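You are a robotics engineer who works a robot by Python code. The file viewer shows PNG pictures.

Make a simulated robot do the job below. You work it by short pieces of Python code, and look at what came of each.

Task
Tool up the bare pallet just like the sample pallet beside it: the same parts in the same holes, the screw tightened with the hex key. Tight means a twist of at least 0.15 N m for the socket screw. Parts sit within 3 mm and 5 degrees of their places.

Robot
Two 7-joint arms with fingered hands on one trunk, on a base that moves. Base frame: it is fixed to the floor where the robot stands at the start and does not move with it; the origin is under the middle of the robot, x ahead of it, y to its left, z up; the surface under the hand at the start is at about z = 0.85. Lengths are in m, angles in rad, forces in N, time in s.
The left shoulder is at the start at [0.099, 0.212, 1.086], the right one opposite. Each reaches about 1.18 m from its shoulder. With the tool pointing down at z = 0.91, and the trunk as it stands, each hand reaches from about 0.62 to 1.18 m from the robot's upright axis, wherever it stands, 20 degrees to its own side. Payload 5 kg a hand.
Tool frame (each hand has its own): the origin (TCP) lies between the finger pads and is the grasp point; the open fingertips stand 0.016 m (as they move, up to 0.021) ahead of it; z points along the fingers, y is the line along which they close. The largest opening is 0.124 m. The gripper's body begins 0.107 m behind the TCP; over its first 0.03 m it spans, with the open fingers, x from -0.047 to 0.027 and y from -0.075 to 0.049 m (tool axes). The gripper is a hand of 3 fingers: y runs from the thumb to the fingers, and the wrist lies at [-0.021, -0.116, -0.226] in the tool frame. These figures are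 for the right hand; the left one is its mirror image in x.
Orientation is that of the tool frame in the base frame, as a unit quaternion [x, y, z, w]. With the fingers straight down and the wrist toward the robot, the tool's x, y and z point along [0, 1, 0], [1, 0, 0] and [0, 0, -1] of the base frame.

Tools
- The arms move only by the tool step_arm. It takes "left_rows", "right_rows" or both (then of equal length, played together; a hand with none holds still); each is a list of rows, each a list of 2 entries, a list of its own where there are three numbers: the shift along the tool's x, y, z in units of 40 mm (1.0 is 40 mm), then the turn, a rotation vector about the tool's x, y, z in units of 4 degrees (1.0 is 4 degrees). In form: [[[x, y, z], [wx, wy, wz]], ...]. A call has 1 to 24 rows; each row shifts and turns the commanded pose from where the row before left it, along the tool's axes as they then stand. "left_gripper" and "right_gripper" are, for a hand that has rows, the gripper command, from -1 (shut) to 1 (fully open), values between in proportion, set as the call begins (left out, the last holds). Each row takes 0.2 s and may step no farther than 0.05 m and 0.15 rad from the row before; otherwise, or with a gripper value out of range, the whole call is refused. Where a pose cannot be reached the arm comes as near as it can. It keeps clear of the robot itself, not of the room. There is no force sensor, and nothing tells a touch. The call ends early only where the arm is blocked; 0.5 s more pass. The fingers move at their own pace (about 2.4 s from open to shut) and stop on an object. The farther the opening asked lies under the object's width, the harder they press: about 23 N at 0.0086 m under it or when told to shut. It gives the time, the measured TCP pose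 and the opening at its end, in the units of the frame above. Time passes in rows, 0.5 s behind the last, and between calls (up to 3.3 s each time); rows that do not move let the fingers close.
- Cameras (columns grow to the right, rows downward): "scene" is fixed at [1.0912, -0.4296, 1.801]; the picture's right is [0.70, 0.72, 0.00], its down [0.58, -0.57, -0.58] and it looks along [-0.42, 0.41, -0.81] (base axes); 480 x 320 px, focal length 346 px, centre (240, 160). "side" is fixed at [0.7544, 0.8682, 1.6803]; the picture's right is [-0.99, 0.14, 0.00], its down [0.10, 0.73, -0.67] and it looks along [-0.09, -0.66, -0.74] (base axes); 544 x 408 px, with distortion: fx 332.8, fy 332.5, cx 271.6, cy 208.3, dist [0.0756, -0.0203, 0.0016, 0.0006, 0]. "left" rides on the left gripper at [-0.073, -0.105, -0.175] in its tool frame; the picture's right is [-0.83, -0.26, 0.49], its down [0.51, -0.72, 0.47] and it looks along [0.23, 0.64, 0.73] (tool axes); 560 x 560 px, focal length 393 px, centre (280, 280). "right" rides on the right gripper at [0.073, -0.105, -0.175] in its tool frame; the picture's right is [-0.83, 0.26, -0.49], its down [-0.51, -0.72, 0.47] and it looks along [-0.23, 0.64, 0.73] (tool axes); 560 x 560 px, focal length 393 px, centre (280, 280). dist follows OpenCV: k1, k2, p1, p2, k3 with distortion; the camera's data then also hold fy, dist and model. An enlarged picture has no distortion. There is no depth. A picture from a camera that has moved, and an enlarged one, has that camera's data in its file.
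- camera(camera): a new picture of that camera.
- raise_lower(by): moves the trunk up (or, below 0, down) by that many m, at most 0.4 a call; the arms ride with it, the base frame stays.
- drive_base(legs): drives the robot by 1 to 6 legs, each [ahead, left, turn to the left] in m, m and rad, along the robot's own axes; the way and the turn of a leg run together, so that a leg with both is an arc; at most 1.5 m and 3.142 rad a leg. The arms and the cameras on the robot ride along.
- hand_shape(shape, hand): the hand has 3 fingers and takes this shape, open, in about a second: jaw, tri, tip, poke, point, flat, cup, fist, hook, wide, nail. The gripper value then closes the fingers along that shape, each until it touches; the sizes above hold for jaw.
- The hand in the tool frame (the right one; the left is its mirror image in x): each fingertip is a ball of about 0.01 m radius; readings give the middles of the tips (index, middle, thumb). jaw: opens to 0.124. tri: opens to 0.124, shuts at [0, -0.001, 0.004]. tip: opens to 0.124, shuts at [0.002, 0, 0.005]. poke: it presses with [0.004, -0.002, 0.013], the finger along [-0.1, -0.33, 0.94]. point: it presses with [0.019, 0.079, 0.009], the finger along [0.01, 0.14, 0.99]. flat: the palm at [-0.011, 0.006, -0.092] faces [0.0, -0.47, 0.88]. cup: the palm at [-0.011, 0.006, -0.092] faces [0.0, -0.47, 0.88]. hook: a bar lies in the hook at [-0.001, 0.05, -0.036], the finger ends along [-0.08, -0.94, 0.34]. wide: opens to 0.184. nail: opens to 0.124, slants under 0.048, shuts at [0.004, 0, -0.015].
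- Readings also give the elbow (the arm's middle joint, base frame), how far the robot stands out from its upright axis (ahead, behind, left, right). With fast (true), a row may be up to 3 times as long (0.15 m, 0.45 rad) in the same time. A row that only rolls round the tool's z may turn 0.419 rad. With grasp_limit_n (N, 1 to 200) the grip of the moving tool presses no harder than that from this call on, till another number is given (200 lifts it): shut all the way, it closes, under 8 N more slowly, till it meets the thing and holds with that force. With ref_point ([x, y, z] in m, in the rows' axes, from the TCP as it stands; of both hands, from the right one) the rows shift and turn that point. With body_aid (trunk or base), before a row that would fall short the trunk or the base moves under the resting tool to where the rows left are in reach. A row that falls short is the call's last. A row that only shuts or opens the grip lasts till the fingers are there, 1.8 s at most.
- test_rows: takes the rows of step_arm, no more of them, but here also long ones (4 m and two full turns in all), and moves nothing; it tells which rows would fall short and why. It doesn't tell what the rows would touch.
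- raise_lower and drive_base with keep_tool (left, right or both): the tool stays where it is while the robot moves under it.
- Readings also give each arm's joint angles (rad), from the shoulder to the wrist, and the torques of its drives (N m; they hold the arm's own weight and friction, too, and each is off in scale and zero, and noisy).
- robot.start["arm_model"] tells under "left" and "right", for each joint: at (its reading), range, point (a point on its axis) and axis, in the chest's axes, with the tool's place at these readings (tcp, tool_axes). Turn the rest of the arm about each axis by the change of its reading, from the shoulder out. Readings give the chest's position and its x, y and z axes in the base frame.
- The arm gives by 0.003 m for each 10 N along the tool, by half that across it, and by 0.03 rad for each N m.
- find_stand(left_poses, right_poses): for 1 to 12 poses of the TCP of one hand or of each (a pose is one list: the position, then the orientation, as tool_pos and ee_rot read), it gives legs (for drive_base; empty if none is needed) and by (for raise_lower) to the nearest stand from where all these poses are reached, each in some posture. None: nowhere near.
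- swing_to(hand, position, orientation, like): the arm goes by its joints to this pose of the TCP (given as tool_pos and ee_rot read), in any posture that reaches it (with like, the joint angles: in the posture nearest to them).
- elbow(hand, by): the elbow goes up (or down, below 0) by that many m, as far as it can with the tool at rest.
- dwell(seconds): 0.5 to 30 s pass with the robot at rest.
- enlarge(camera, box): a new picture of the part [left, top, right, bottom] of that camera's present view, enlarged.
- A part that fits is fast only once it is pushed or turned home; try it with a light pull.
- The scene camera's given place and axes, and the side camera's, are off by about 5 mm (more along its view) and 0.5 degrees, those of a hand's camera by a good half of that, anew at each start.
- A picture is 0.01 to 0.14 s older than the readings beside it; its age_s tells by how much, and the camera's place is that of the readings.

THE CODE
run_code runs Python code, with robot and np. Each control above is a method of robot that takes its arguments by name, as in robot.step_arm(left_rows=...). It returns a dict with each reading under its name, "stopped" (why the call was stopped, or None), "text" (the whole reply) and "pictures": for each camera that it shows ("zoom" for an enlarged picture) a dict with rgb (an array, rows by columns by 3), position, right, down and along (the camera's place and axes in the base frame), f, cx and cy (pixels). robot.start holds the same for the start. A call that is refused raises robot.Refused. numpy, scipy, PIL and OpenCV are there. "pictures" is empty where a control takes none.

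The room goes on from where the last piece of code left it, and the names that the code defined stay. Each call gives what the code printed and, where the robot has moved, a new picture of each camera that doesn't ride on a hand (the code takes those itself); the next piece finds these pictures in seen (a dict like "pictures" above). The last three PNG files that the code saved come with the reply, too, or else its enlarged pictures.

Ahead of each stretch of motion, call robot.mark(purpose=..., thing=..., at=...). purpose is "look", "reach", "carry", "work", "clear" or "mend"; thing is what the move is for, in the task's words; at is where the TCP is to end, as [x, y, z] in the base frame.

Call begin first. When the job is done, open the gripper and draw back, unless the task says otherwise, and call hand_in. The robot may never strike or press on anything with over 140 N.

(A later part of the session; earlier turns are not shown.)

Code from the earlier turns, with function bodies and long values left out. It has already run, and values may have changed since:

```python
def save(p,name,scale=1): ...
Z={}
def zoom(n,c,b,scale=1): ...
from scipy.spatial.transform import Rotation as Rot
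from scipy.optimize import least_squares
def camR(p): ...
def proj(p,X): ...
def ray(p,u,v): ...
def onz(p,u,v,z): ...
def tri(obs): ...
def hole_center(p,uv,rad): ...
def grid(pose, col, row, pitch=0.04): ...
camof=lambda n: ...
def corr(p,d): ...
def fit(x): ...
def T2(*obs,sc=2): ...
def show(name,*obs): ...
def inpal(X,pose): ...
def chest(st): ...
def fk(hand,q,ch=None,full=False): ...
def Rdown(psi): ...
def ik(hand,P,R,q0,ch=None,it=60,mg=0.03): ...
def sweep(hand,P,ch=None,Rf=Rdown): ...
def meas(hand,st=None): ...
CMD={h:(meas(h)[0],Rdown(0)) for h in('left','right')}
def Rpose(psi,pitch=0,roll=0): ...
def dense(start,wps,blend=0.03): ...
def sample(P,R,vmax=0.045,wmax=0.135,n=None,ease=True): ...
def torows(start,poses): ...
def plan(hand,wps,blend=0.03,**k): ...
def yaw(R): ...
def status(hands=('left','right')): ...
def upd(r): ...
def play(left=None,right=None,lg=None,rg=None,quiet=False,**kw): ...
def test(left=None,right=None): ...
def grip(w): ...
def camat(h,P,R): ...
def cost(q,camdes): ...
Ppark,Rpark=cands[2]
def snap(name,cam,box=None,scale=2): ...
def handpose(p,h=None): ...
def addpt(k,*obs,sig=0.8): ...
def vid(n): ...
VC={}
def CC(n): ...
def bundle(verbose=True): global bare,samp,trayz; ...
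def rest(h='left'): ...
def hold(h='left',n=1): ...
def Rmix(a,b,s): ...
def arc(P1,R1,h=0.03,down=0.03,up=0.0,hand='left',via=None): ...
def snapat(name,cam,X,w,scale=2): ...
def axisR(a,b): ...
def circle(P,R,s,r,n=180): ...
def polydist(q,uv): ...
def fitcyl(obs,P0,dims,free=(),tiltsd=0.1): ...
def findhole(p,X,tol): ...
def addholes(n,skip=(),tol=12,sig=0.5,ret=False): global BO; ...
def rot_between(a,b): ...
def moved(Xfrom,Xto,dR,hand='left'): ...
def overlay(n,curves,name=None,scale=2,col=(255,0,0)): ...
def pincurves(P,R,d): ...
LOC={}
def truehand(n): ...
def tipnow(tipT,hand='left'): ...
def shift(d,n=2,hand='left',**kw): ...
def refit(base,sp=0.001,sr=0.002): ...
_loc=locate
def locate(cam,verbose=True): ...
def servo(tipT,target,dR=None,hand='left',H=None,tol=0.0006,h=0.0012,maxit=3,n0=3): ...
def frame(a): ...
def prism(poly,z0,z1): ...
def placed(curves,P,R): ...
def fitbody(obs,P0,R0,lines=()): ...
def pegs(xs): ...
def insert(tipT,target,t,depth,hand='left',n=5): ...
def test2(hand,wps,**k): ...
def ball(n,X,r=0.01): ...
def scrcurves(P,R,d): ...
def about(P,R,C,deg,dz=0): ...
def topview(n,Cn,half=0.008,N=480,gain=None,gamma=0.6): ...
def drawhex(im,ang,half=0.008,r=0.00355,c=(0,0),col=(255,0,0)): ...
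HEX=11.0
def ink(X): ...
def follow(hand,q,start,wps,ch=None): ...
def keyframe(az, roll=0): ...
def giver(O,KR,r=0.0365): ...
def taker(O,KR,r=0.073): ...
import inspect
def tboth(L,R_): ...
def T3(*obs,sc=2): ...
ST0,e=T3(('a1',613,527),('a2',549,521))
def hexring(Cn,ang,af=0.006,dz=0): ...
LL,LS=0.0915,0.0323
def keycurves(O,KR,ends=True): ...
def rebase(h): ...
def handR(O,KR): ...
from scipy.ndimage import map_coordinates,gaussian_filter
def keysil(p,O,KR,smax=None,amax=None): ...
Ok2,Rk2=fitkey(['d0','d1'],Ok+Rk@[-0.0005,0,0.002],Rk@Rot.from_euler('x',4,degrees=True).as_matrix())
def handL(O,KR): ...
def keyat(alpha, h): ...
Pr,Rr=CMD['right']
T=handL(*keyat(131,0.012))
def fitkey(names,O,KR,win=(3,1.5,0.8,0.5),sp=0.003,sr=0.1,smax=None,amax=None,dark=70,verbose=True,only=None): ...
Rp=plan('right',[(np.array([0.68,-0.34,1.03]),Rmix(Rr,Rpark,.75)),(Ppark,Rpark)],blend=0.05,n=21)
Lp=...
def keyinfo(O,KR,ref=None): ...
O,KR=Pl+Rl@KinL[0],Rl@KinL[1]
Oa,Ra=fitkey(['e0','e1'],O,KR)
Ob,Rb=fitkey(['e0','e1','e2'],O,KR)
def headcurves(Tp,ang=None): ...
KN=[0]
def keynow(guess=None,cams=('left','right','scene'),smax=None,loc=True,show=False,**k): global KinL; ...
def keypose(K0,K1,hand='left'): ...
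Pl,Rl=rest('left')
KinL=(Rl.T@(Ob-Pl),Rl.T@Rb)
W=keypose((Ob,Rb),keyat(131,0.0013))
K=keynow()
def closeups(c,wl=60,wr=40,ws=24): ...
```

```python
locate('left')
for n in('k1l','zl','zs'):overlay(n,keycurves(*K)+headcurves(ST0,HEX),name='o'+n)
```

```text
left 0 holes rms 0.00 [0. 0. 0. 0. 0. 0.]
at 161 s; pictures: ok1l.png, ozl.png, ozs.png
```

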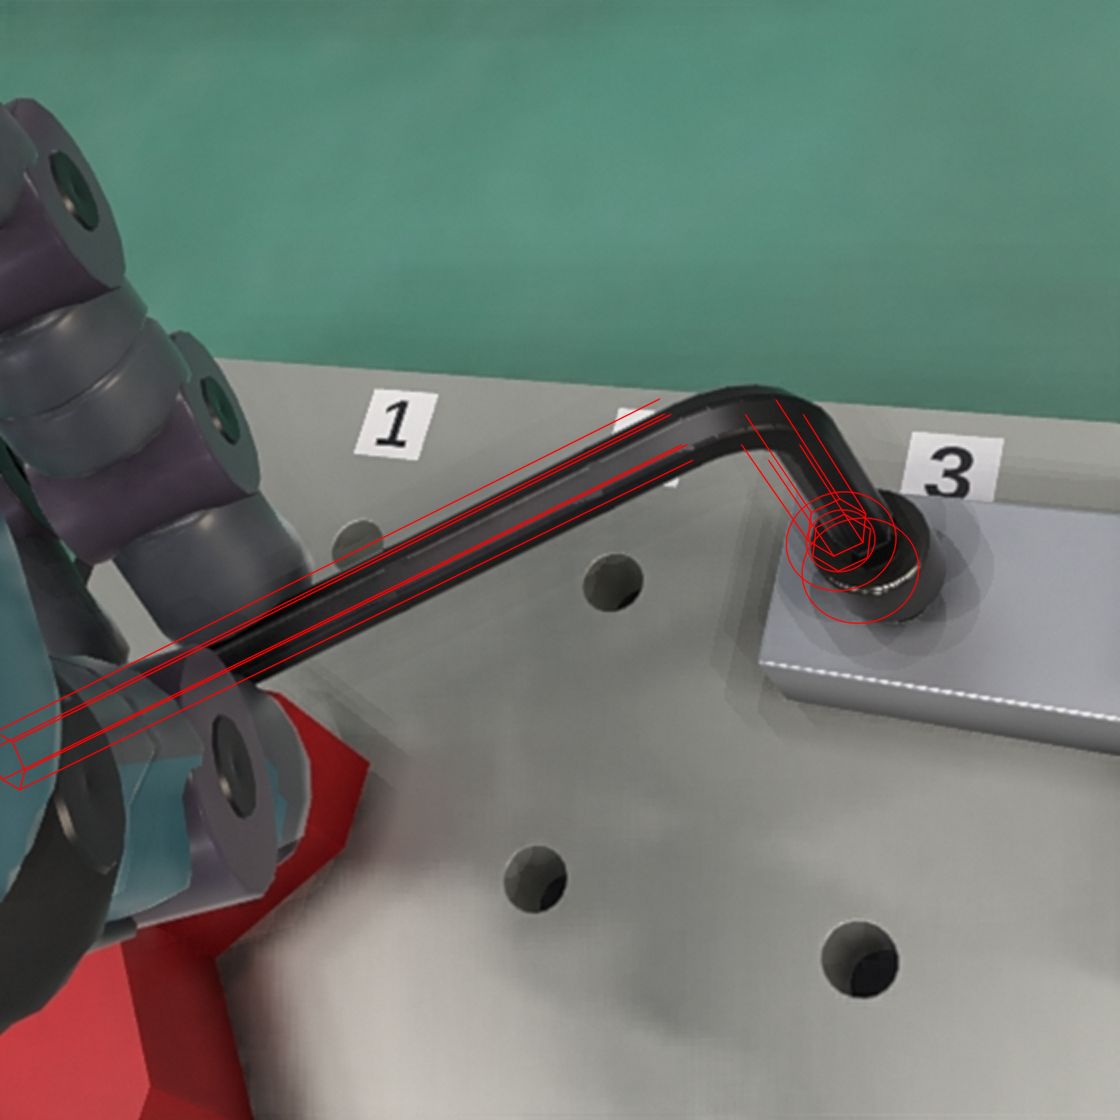

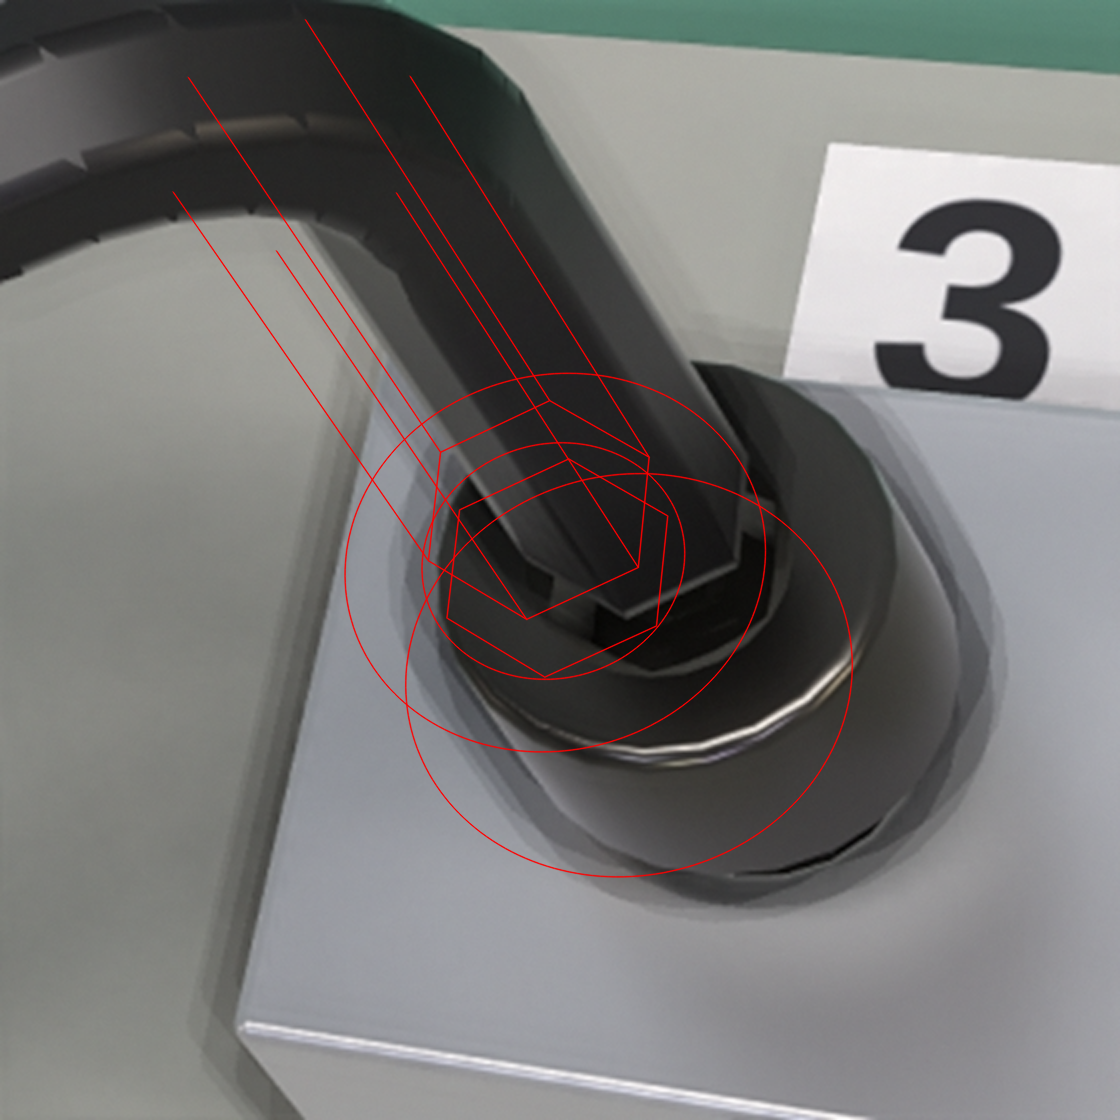

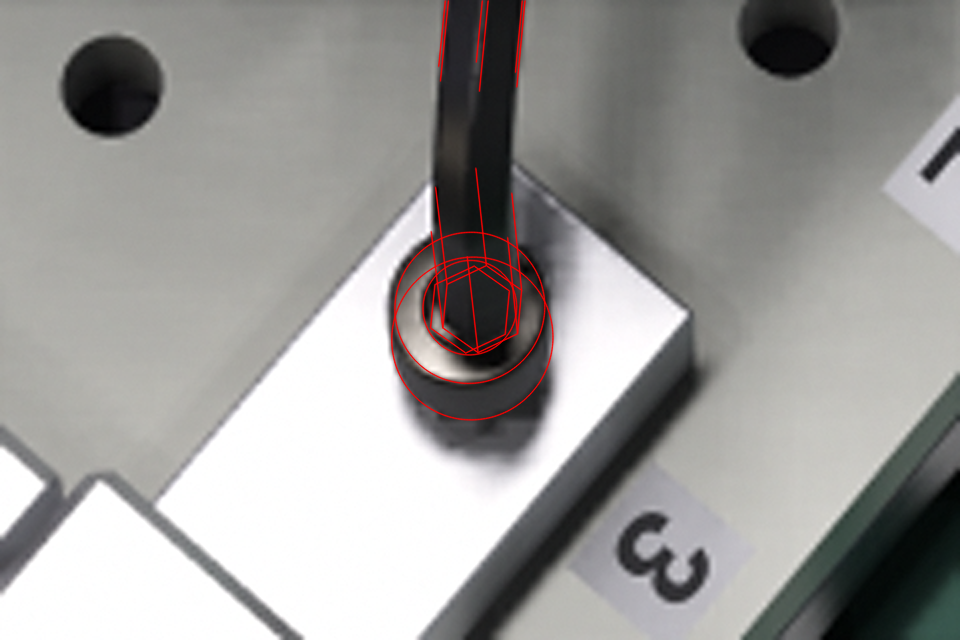

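```python
src=inspect.getsource(_loc).replace('def locate(cam,tiles=None,verbose=True)','def _loc(cam,tiles=None,verbose=True,rad=16)').replace('grid(bare,*hs[j]),16)','grid(bare,*hs[j]),rad)')
exec(src,globals())
def locate(cam,verbose=True):
    b=_loc(cam,verbose=False,rad=16)
    if len(LOC[b])<6:
        VC.pop(vid(b),None);b=_loc(cam,verbose=False,rad=36)
    t=refit(b)
    if verbose or len(LOC[b])<4:print(t)
    return b
locate('left')
K=keynow(K,loc=False)
for n in('zl','zr'):overlay(n,keycurves(*K)+headcurves(ST0,HEX),name='o'+n)
```

```text
left 7 holes rms 0.79 [-2.56  0.43  0.14  2.12 -1.95  1.2 ]
[('k2l', 93), ('k2r', 104), ('k2s', 93)] med res mm 0.07 shift [0.04 0.05 0.  ] rot [-0.09  0.16  0.04] thin [0.35 0.14 0.13]
tip-screwtop mm [0.99 0.41 1.1 ] alpha 131.17 droop 0.12 lean(tip toward n) -0.41
at 161 s; pictures: ozl.png, ozr.png
```

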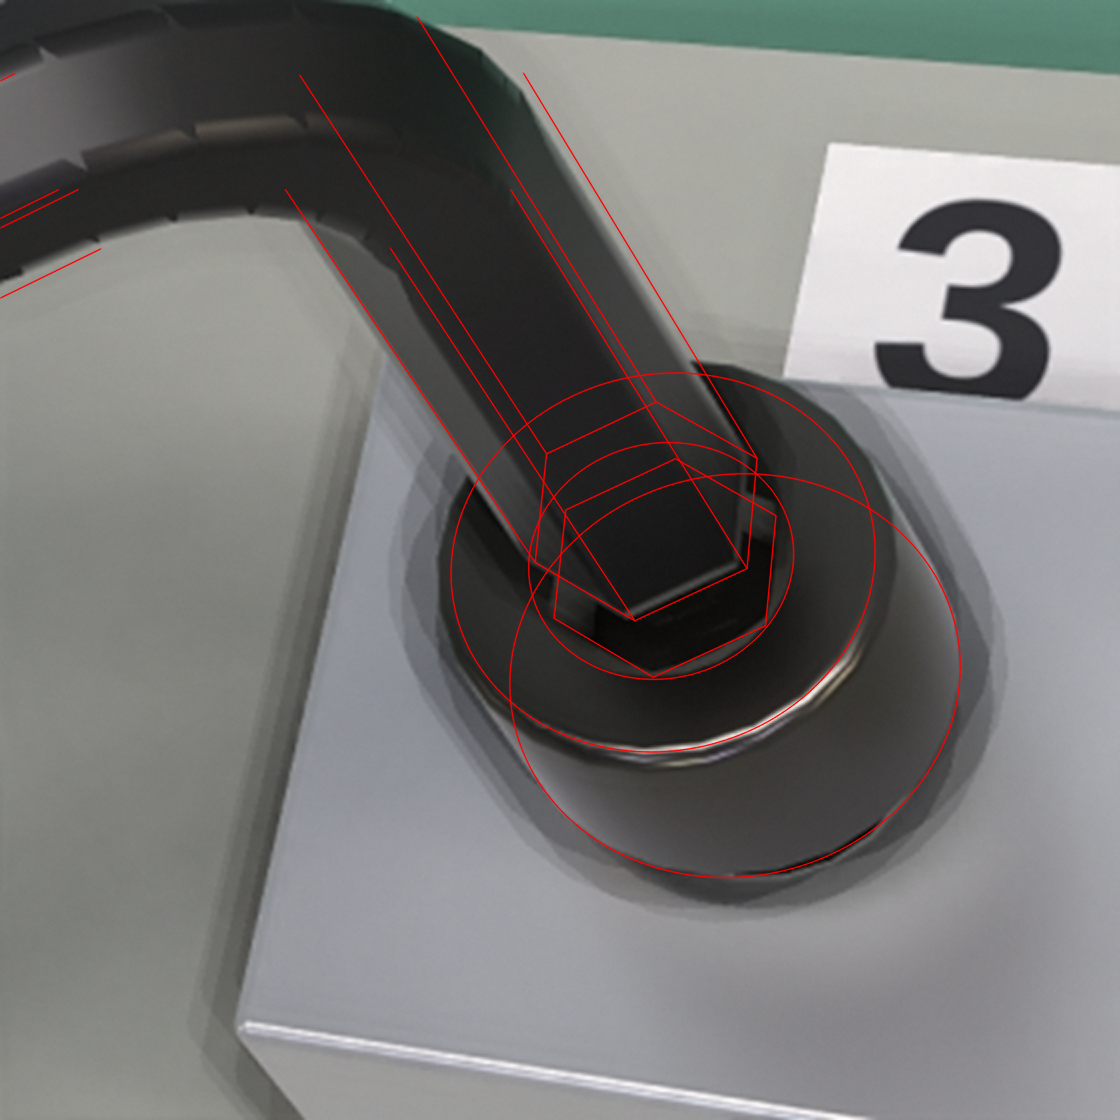

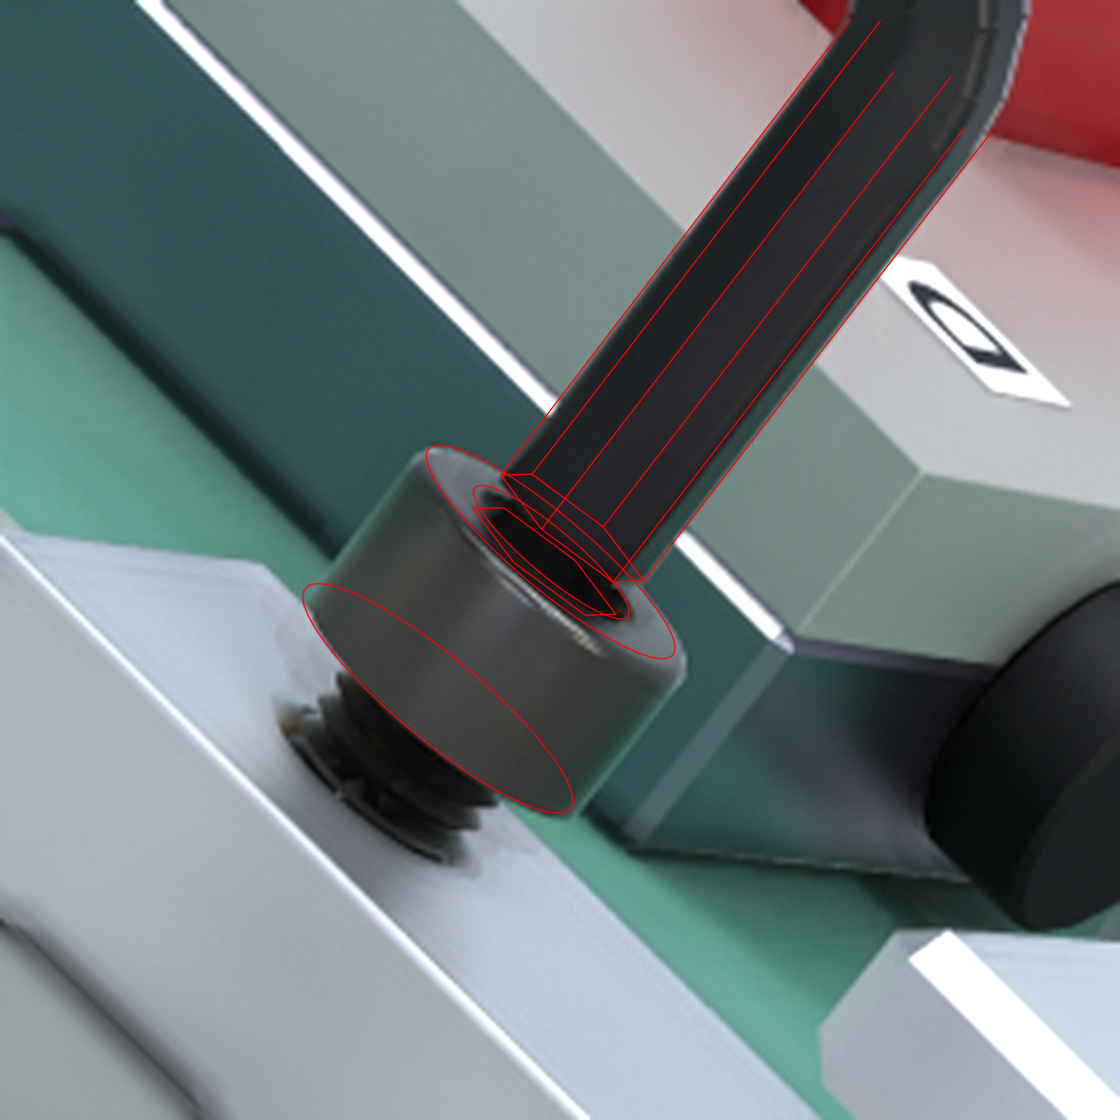

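```python
ST0=ST0+[0.00007,-0.00013,0]
shift([-0.0009,-0.00055,-0.0005],n=2)
K=keynow((K[0]+[-0.0009,-0.00055,-0.0005],K[1]))
closeups(ST0)
```

```text
[('k3l', 93), ('k3r', 105), ('k3s', 96)] med res mm 0.06 shift [ 1.01  0.75 -0.4 ] rot [-0.28 -0.14 -0.05] thin [0.37 0.15 0.13]
tip-screwtop mm [1.12 0.58 0.2 ] alpha 131.11 droop 0.42 lean(tip toward n) -0.33
at 162 s; pictures: scene, side, zl.png, zr.png, zs.png
```

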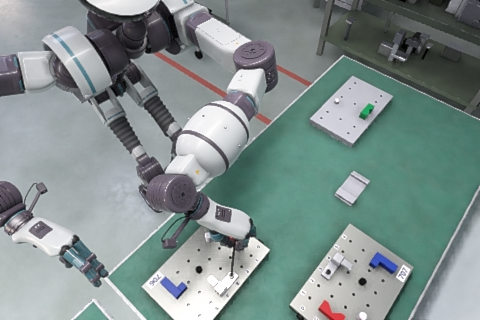

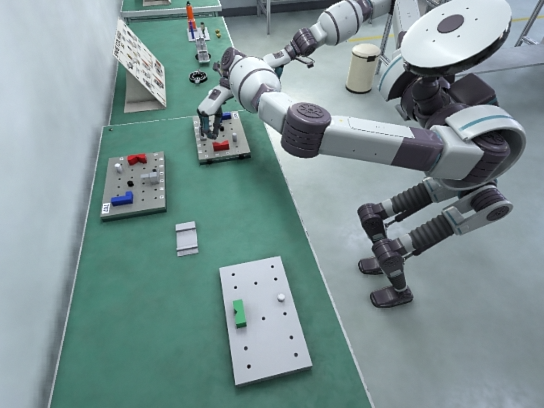

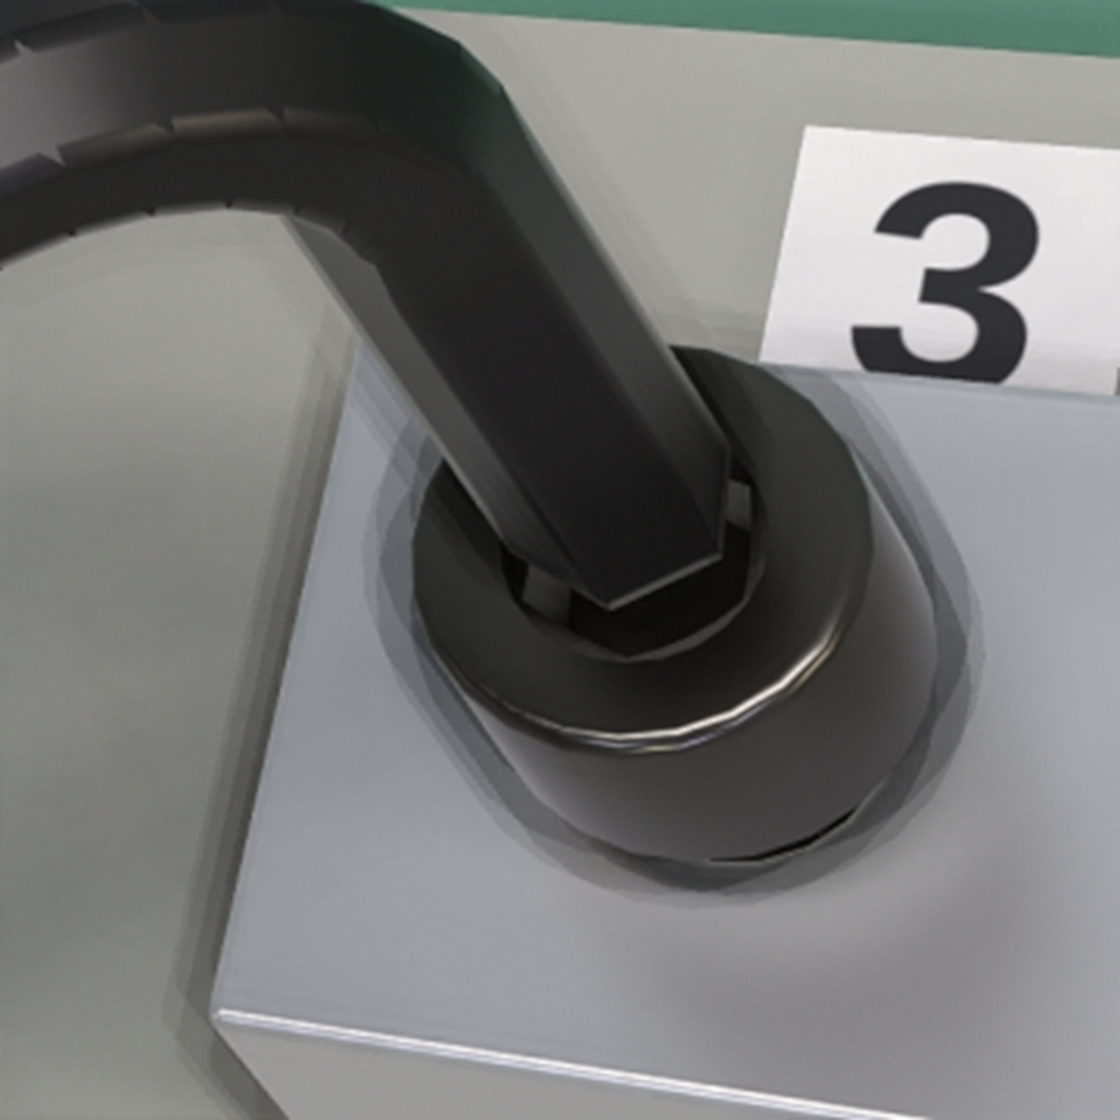

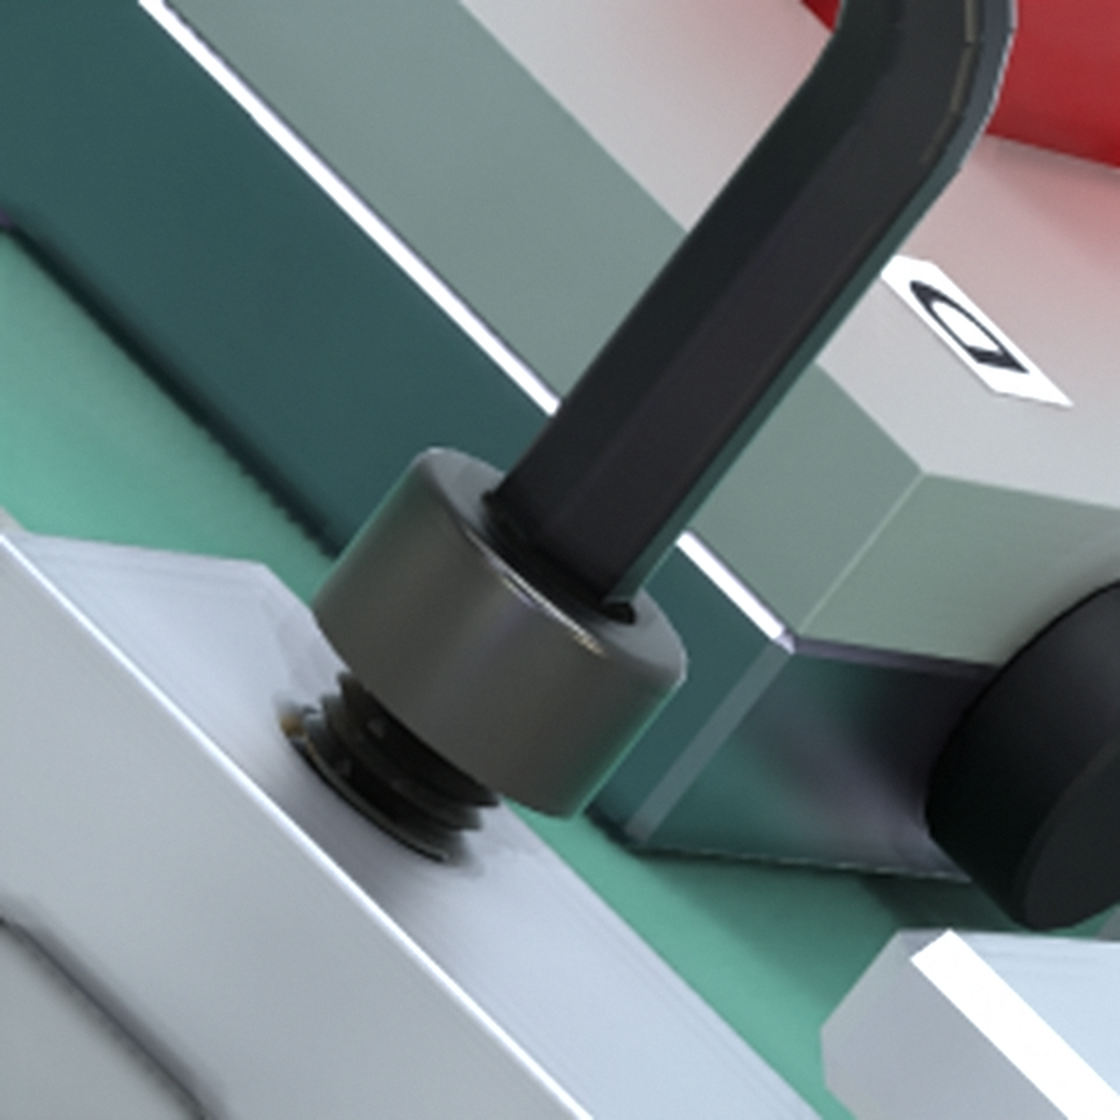

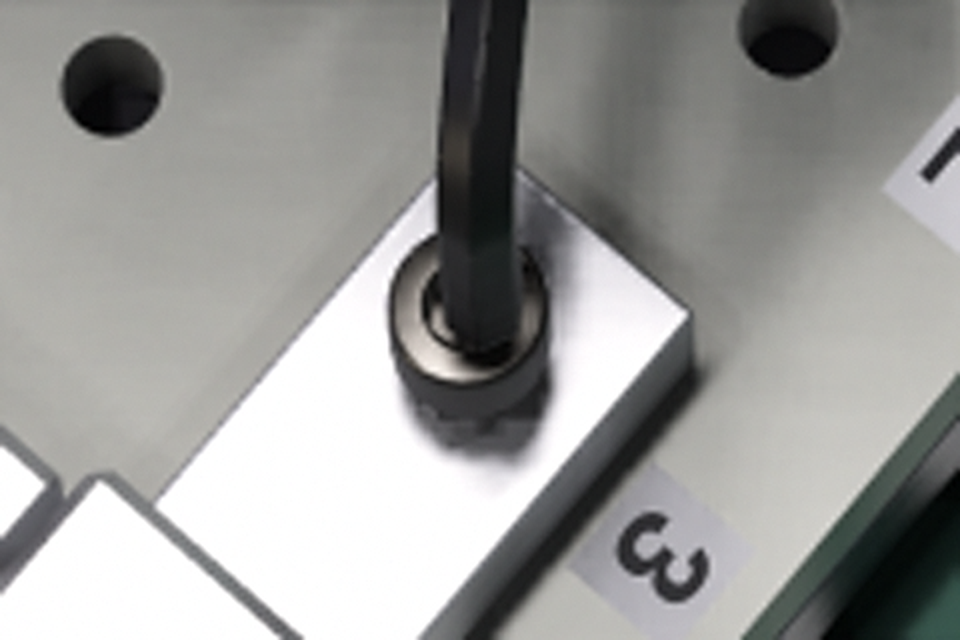

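```python
shift([-0.0011,-0.00055,0.0002],n=2)
K=keynow((K[0]+[-0.0009,-0.00045,0],K[1]))
closeups(ST0)
```

```text
[('k4l', 88), ('k4r', 102), ('k4s', 91)] med res mm 0.08 shift [ 0.21 -0.23  0.59] rot [-0.65  1.23 -0.04] thin [0.3  0.15 0.08]
tip-screwtop mm [-0.26 -0.47  0.8 ] alpha 131.08 droop 0.11 lean(tip toward n) 1.03
at 162 s; pictures: scene, side, zl.png, zr.png, zs.png
```

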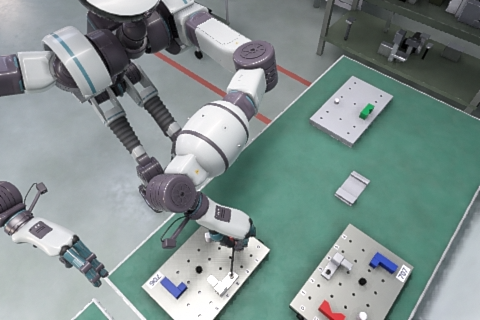

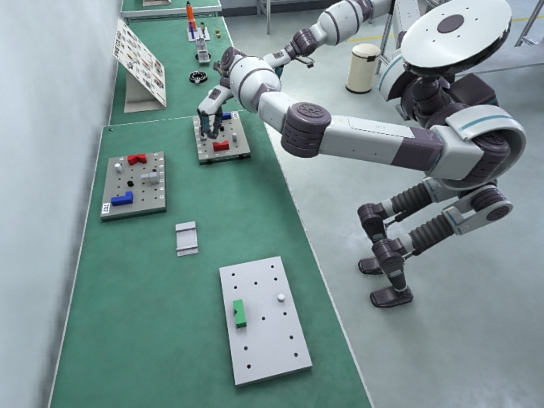

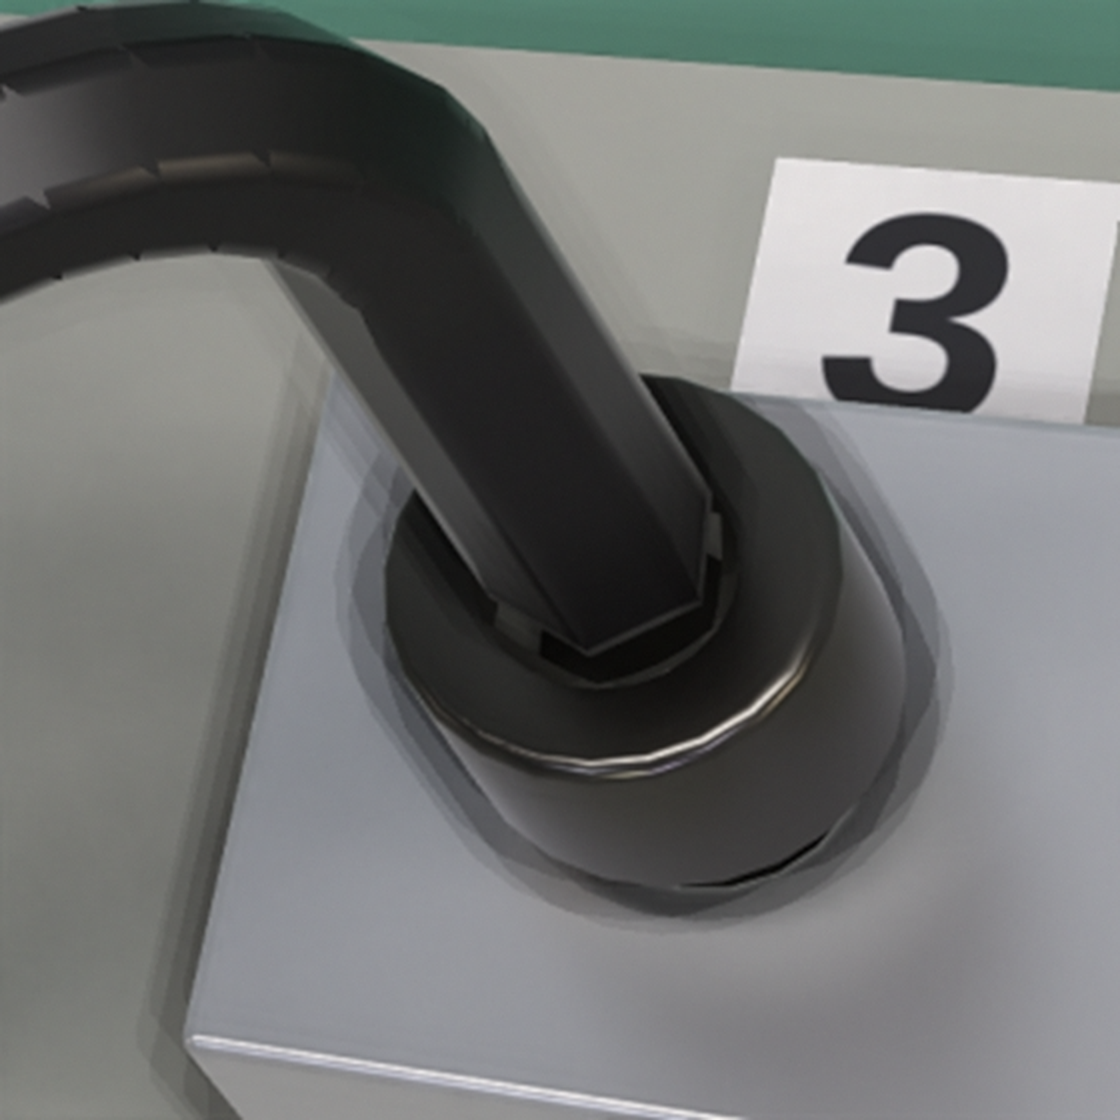

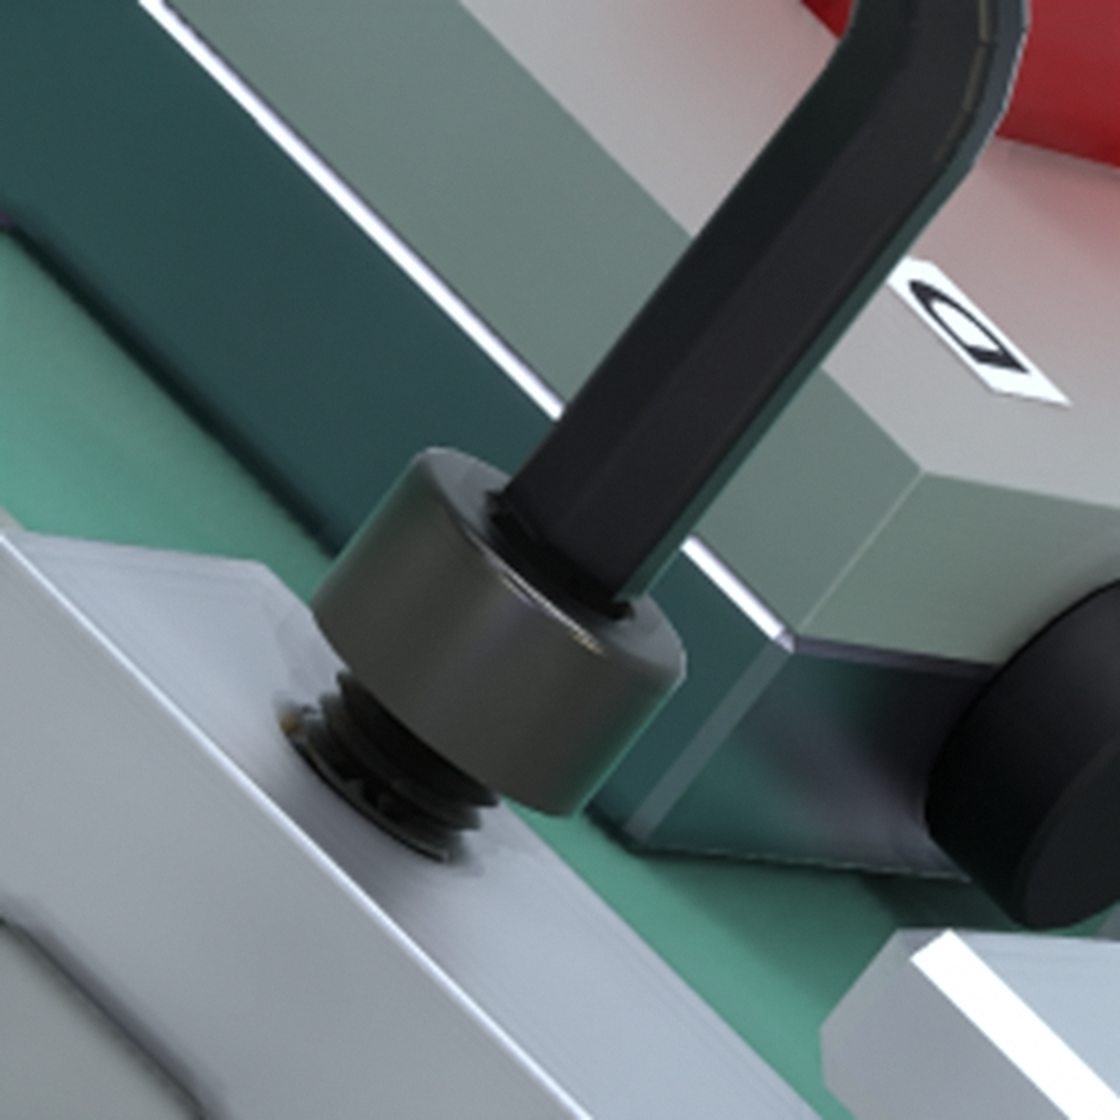

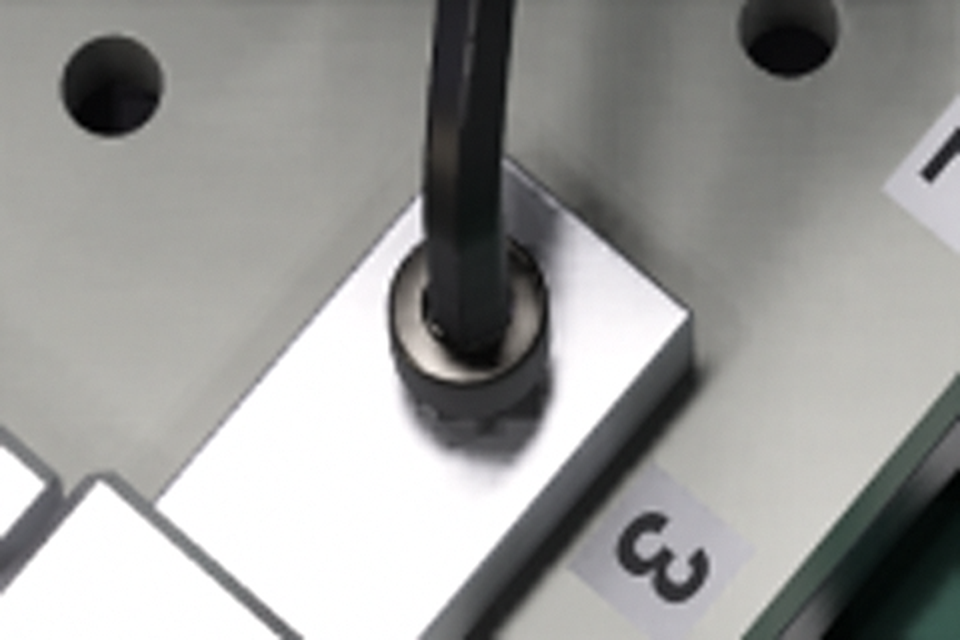

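```python
shift([0.0002,0.0004,-0.0033],n=3)
K=keynow((K[0]+[0.0002,0.0004,-0.003],K[1]),smax=0.027)
status(['left'])
closeups(ST0)
```

```text
[('k5l', 85), ('k5r', 94), ('k5s', 84)] med res mm 0.06 shift [-1.28 -0.03  1.18] rot [-0.46 -1.44  0.35] thin [0.3  0.15 0.1 ]
tip-screwtop mm [-0.52 -0.35 -1.02] alpha 131.42 droop 1.40 lean(tip toward n) 0.25
left [ 0.83   -0.2005  0.9364] psi 43.7 err mm [ 0.3  0.2 -0.4] deg [-0.28  0.04  0.14] grip 0.0011
   tips [[-8.7, 7.0, 5.5], [16.0, 8.5, 4.7], [-0.2, -12.8, 3.3]] q [2.389, -0.075, -1.651, 1.237, 1.115, -1.869, 1.972]
at 163 s; pictures: scene, side, zl.png, zr.png, zs.png
```

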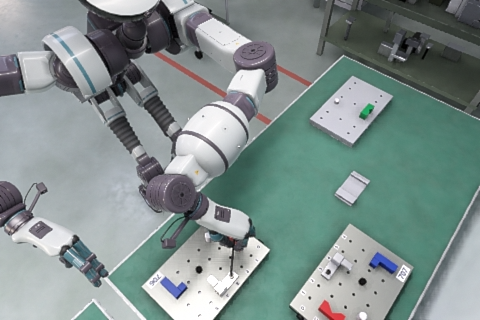

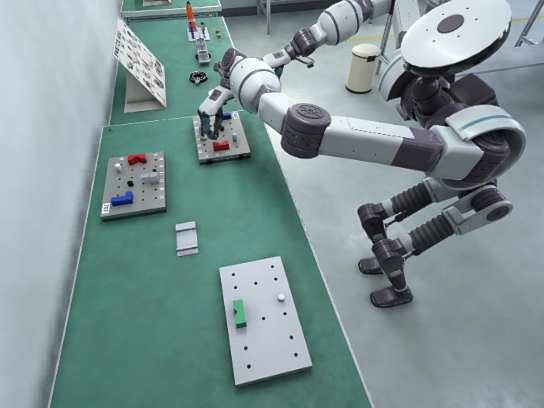

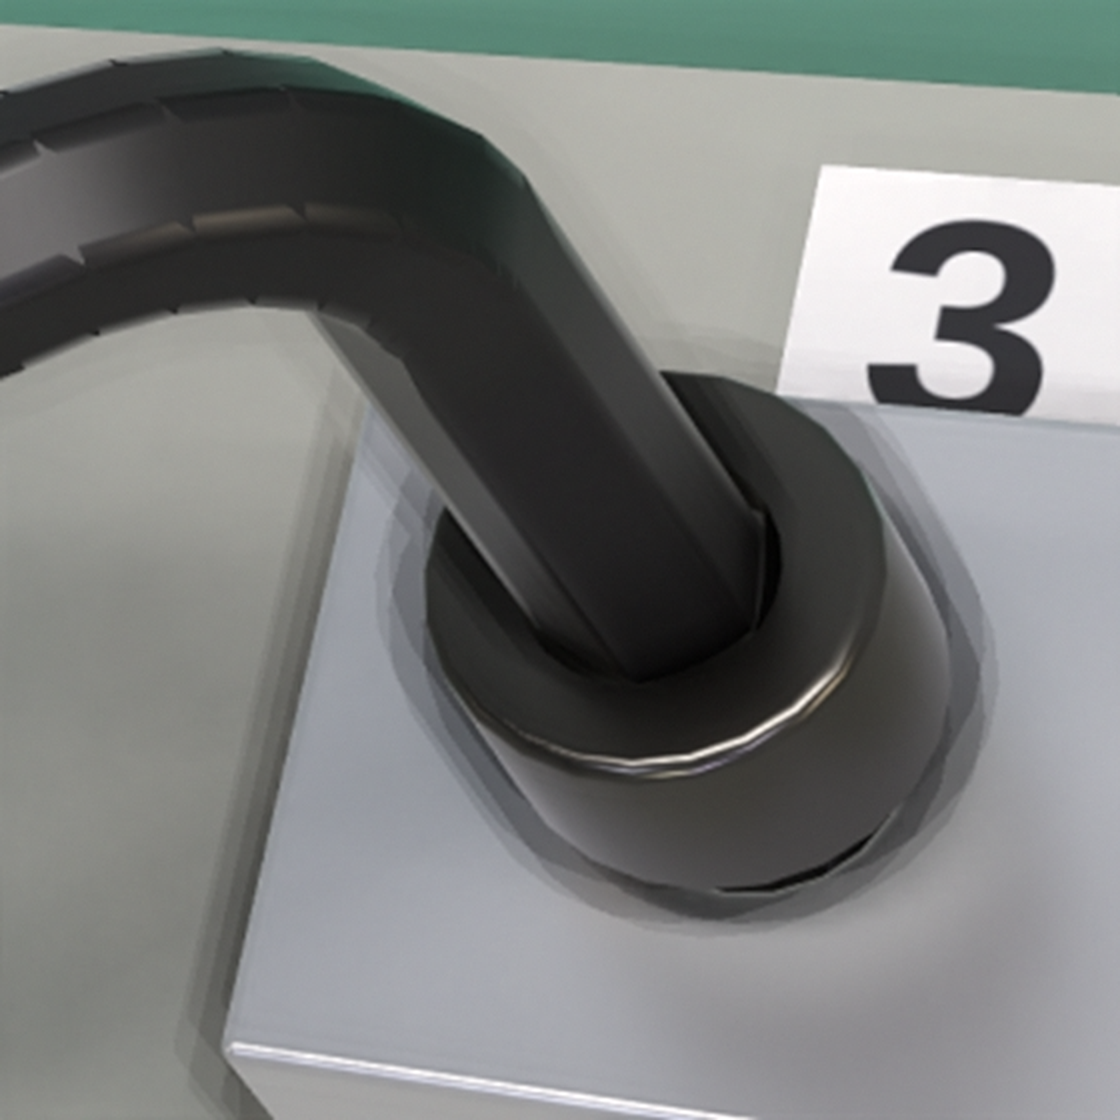

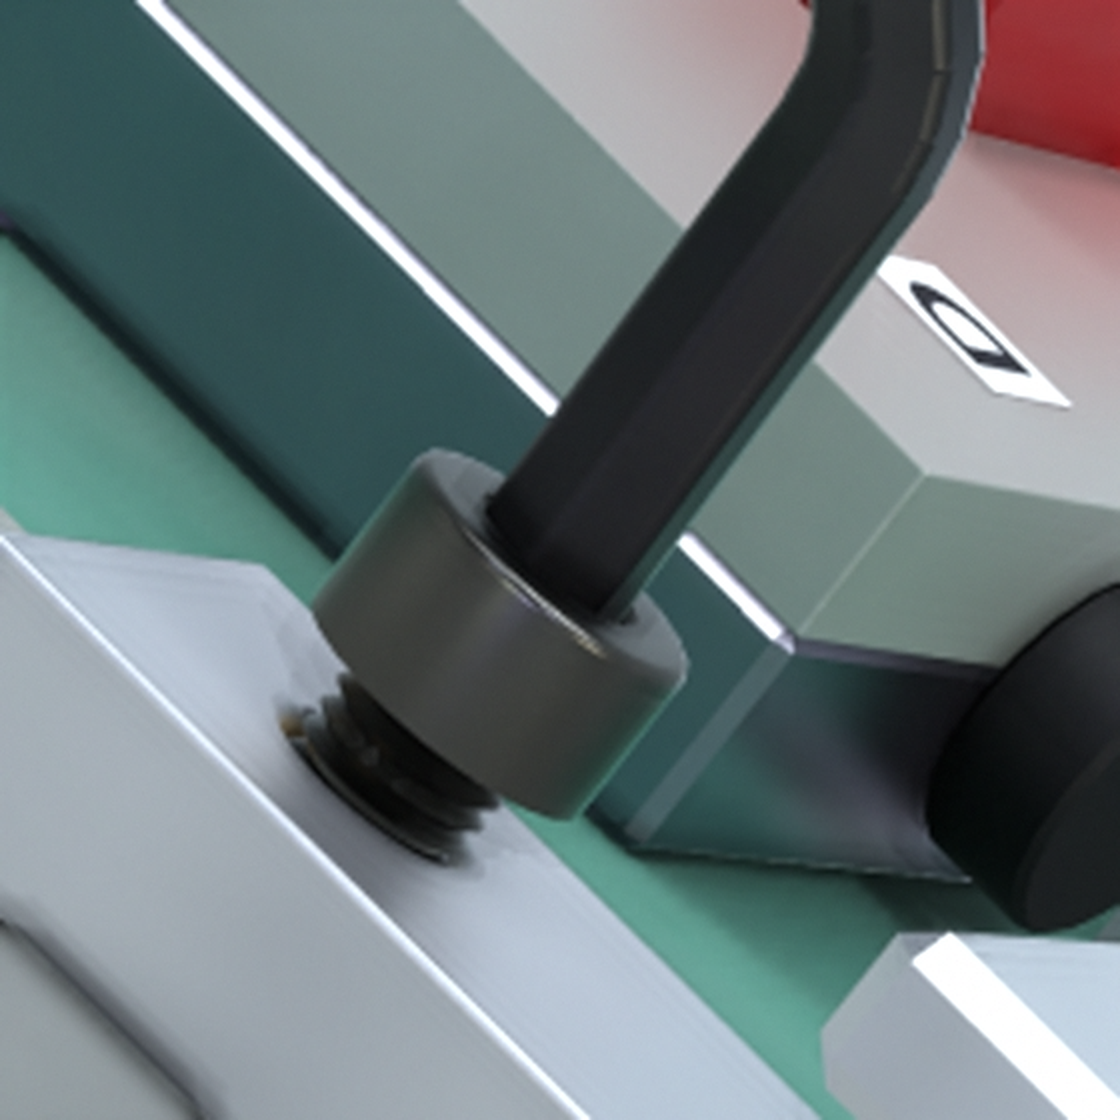

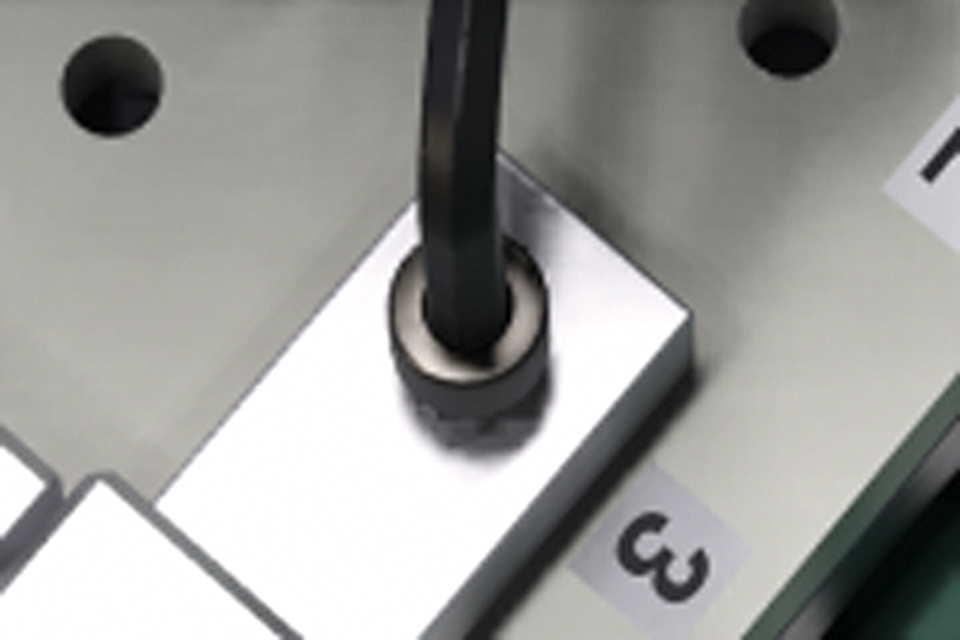

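```python
shift([0.0010,0.0007,-0.0003],n=2)
K=keynow(K,smax=0.027)
closeups(ST0)
```

```text
[('k6l', 87), ('k6r', 94), ('k6s', 86)] med res mm 0.06 shift [ 0.43  0.02 -0.71] rot [-0.18  0.63 -0.59] thin [0.35 0.13 0.09]
tip-screwtop mm [-0.45 -0.44 -1.73] alpha 130.84 droop 1.12 lean(tip toward n) 0.84
at 164 s; pictures: scene, side, zl.png, zr.png, zs.png
```

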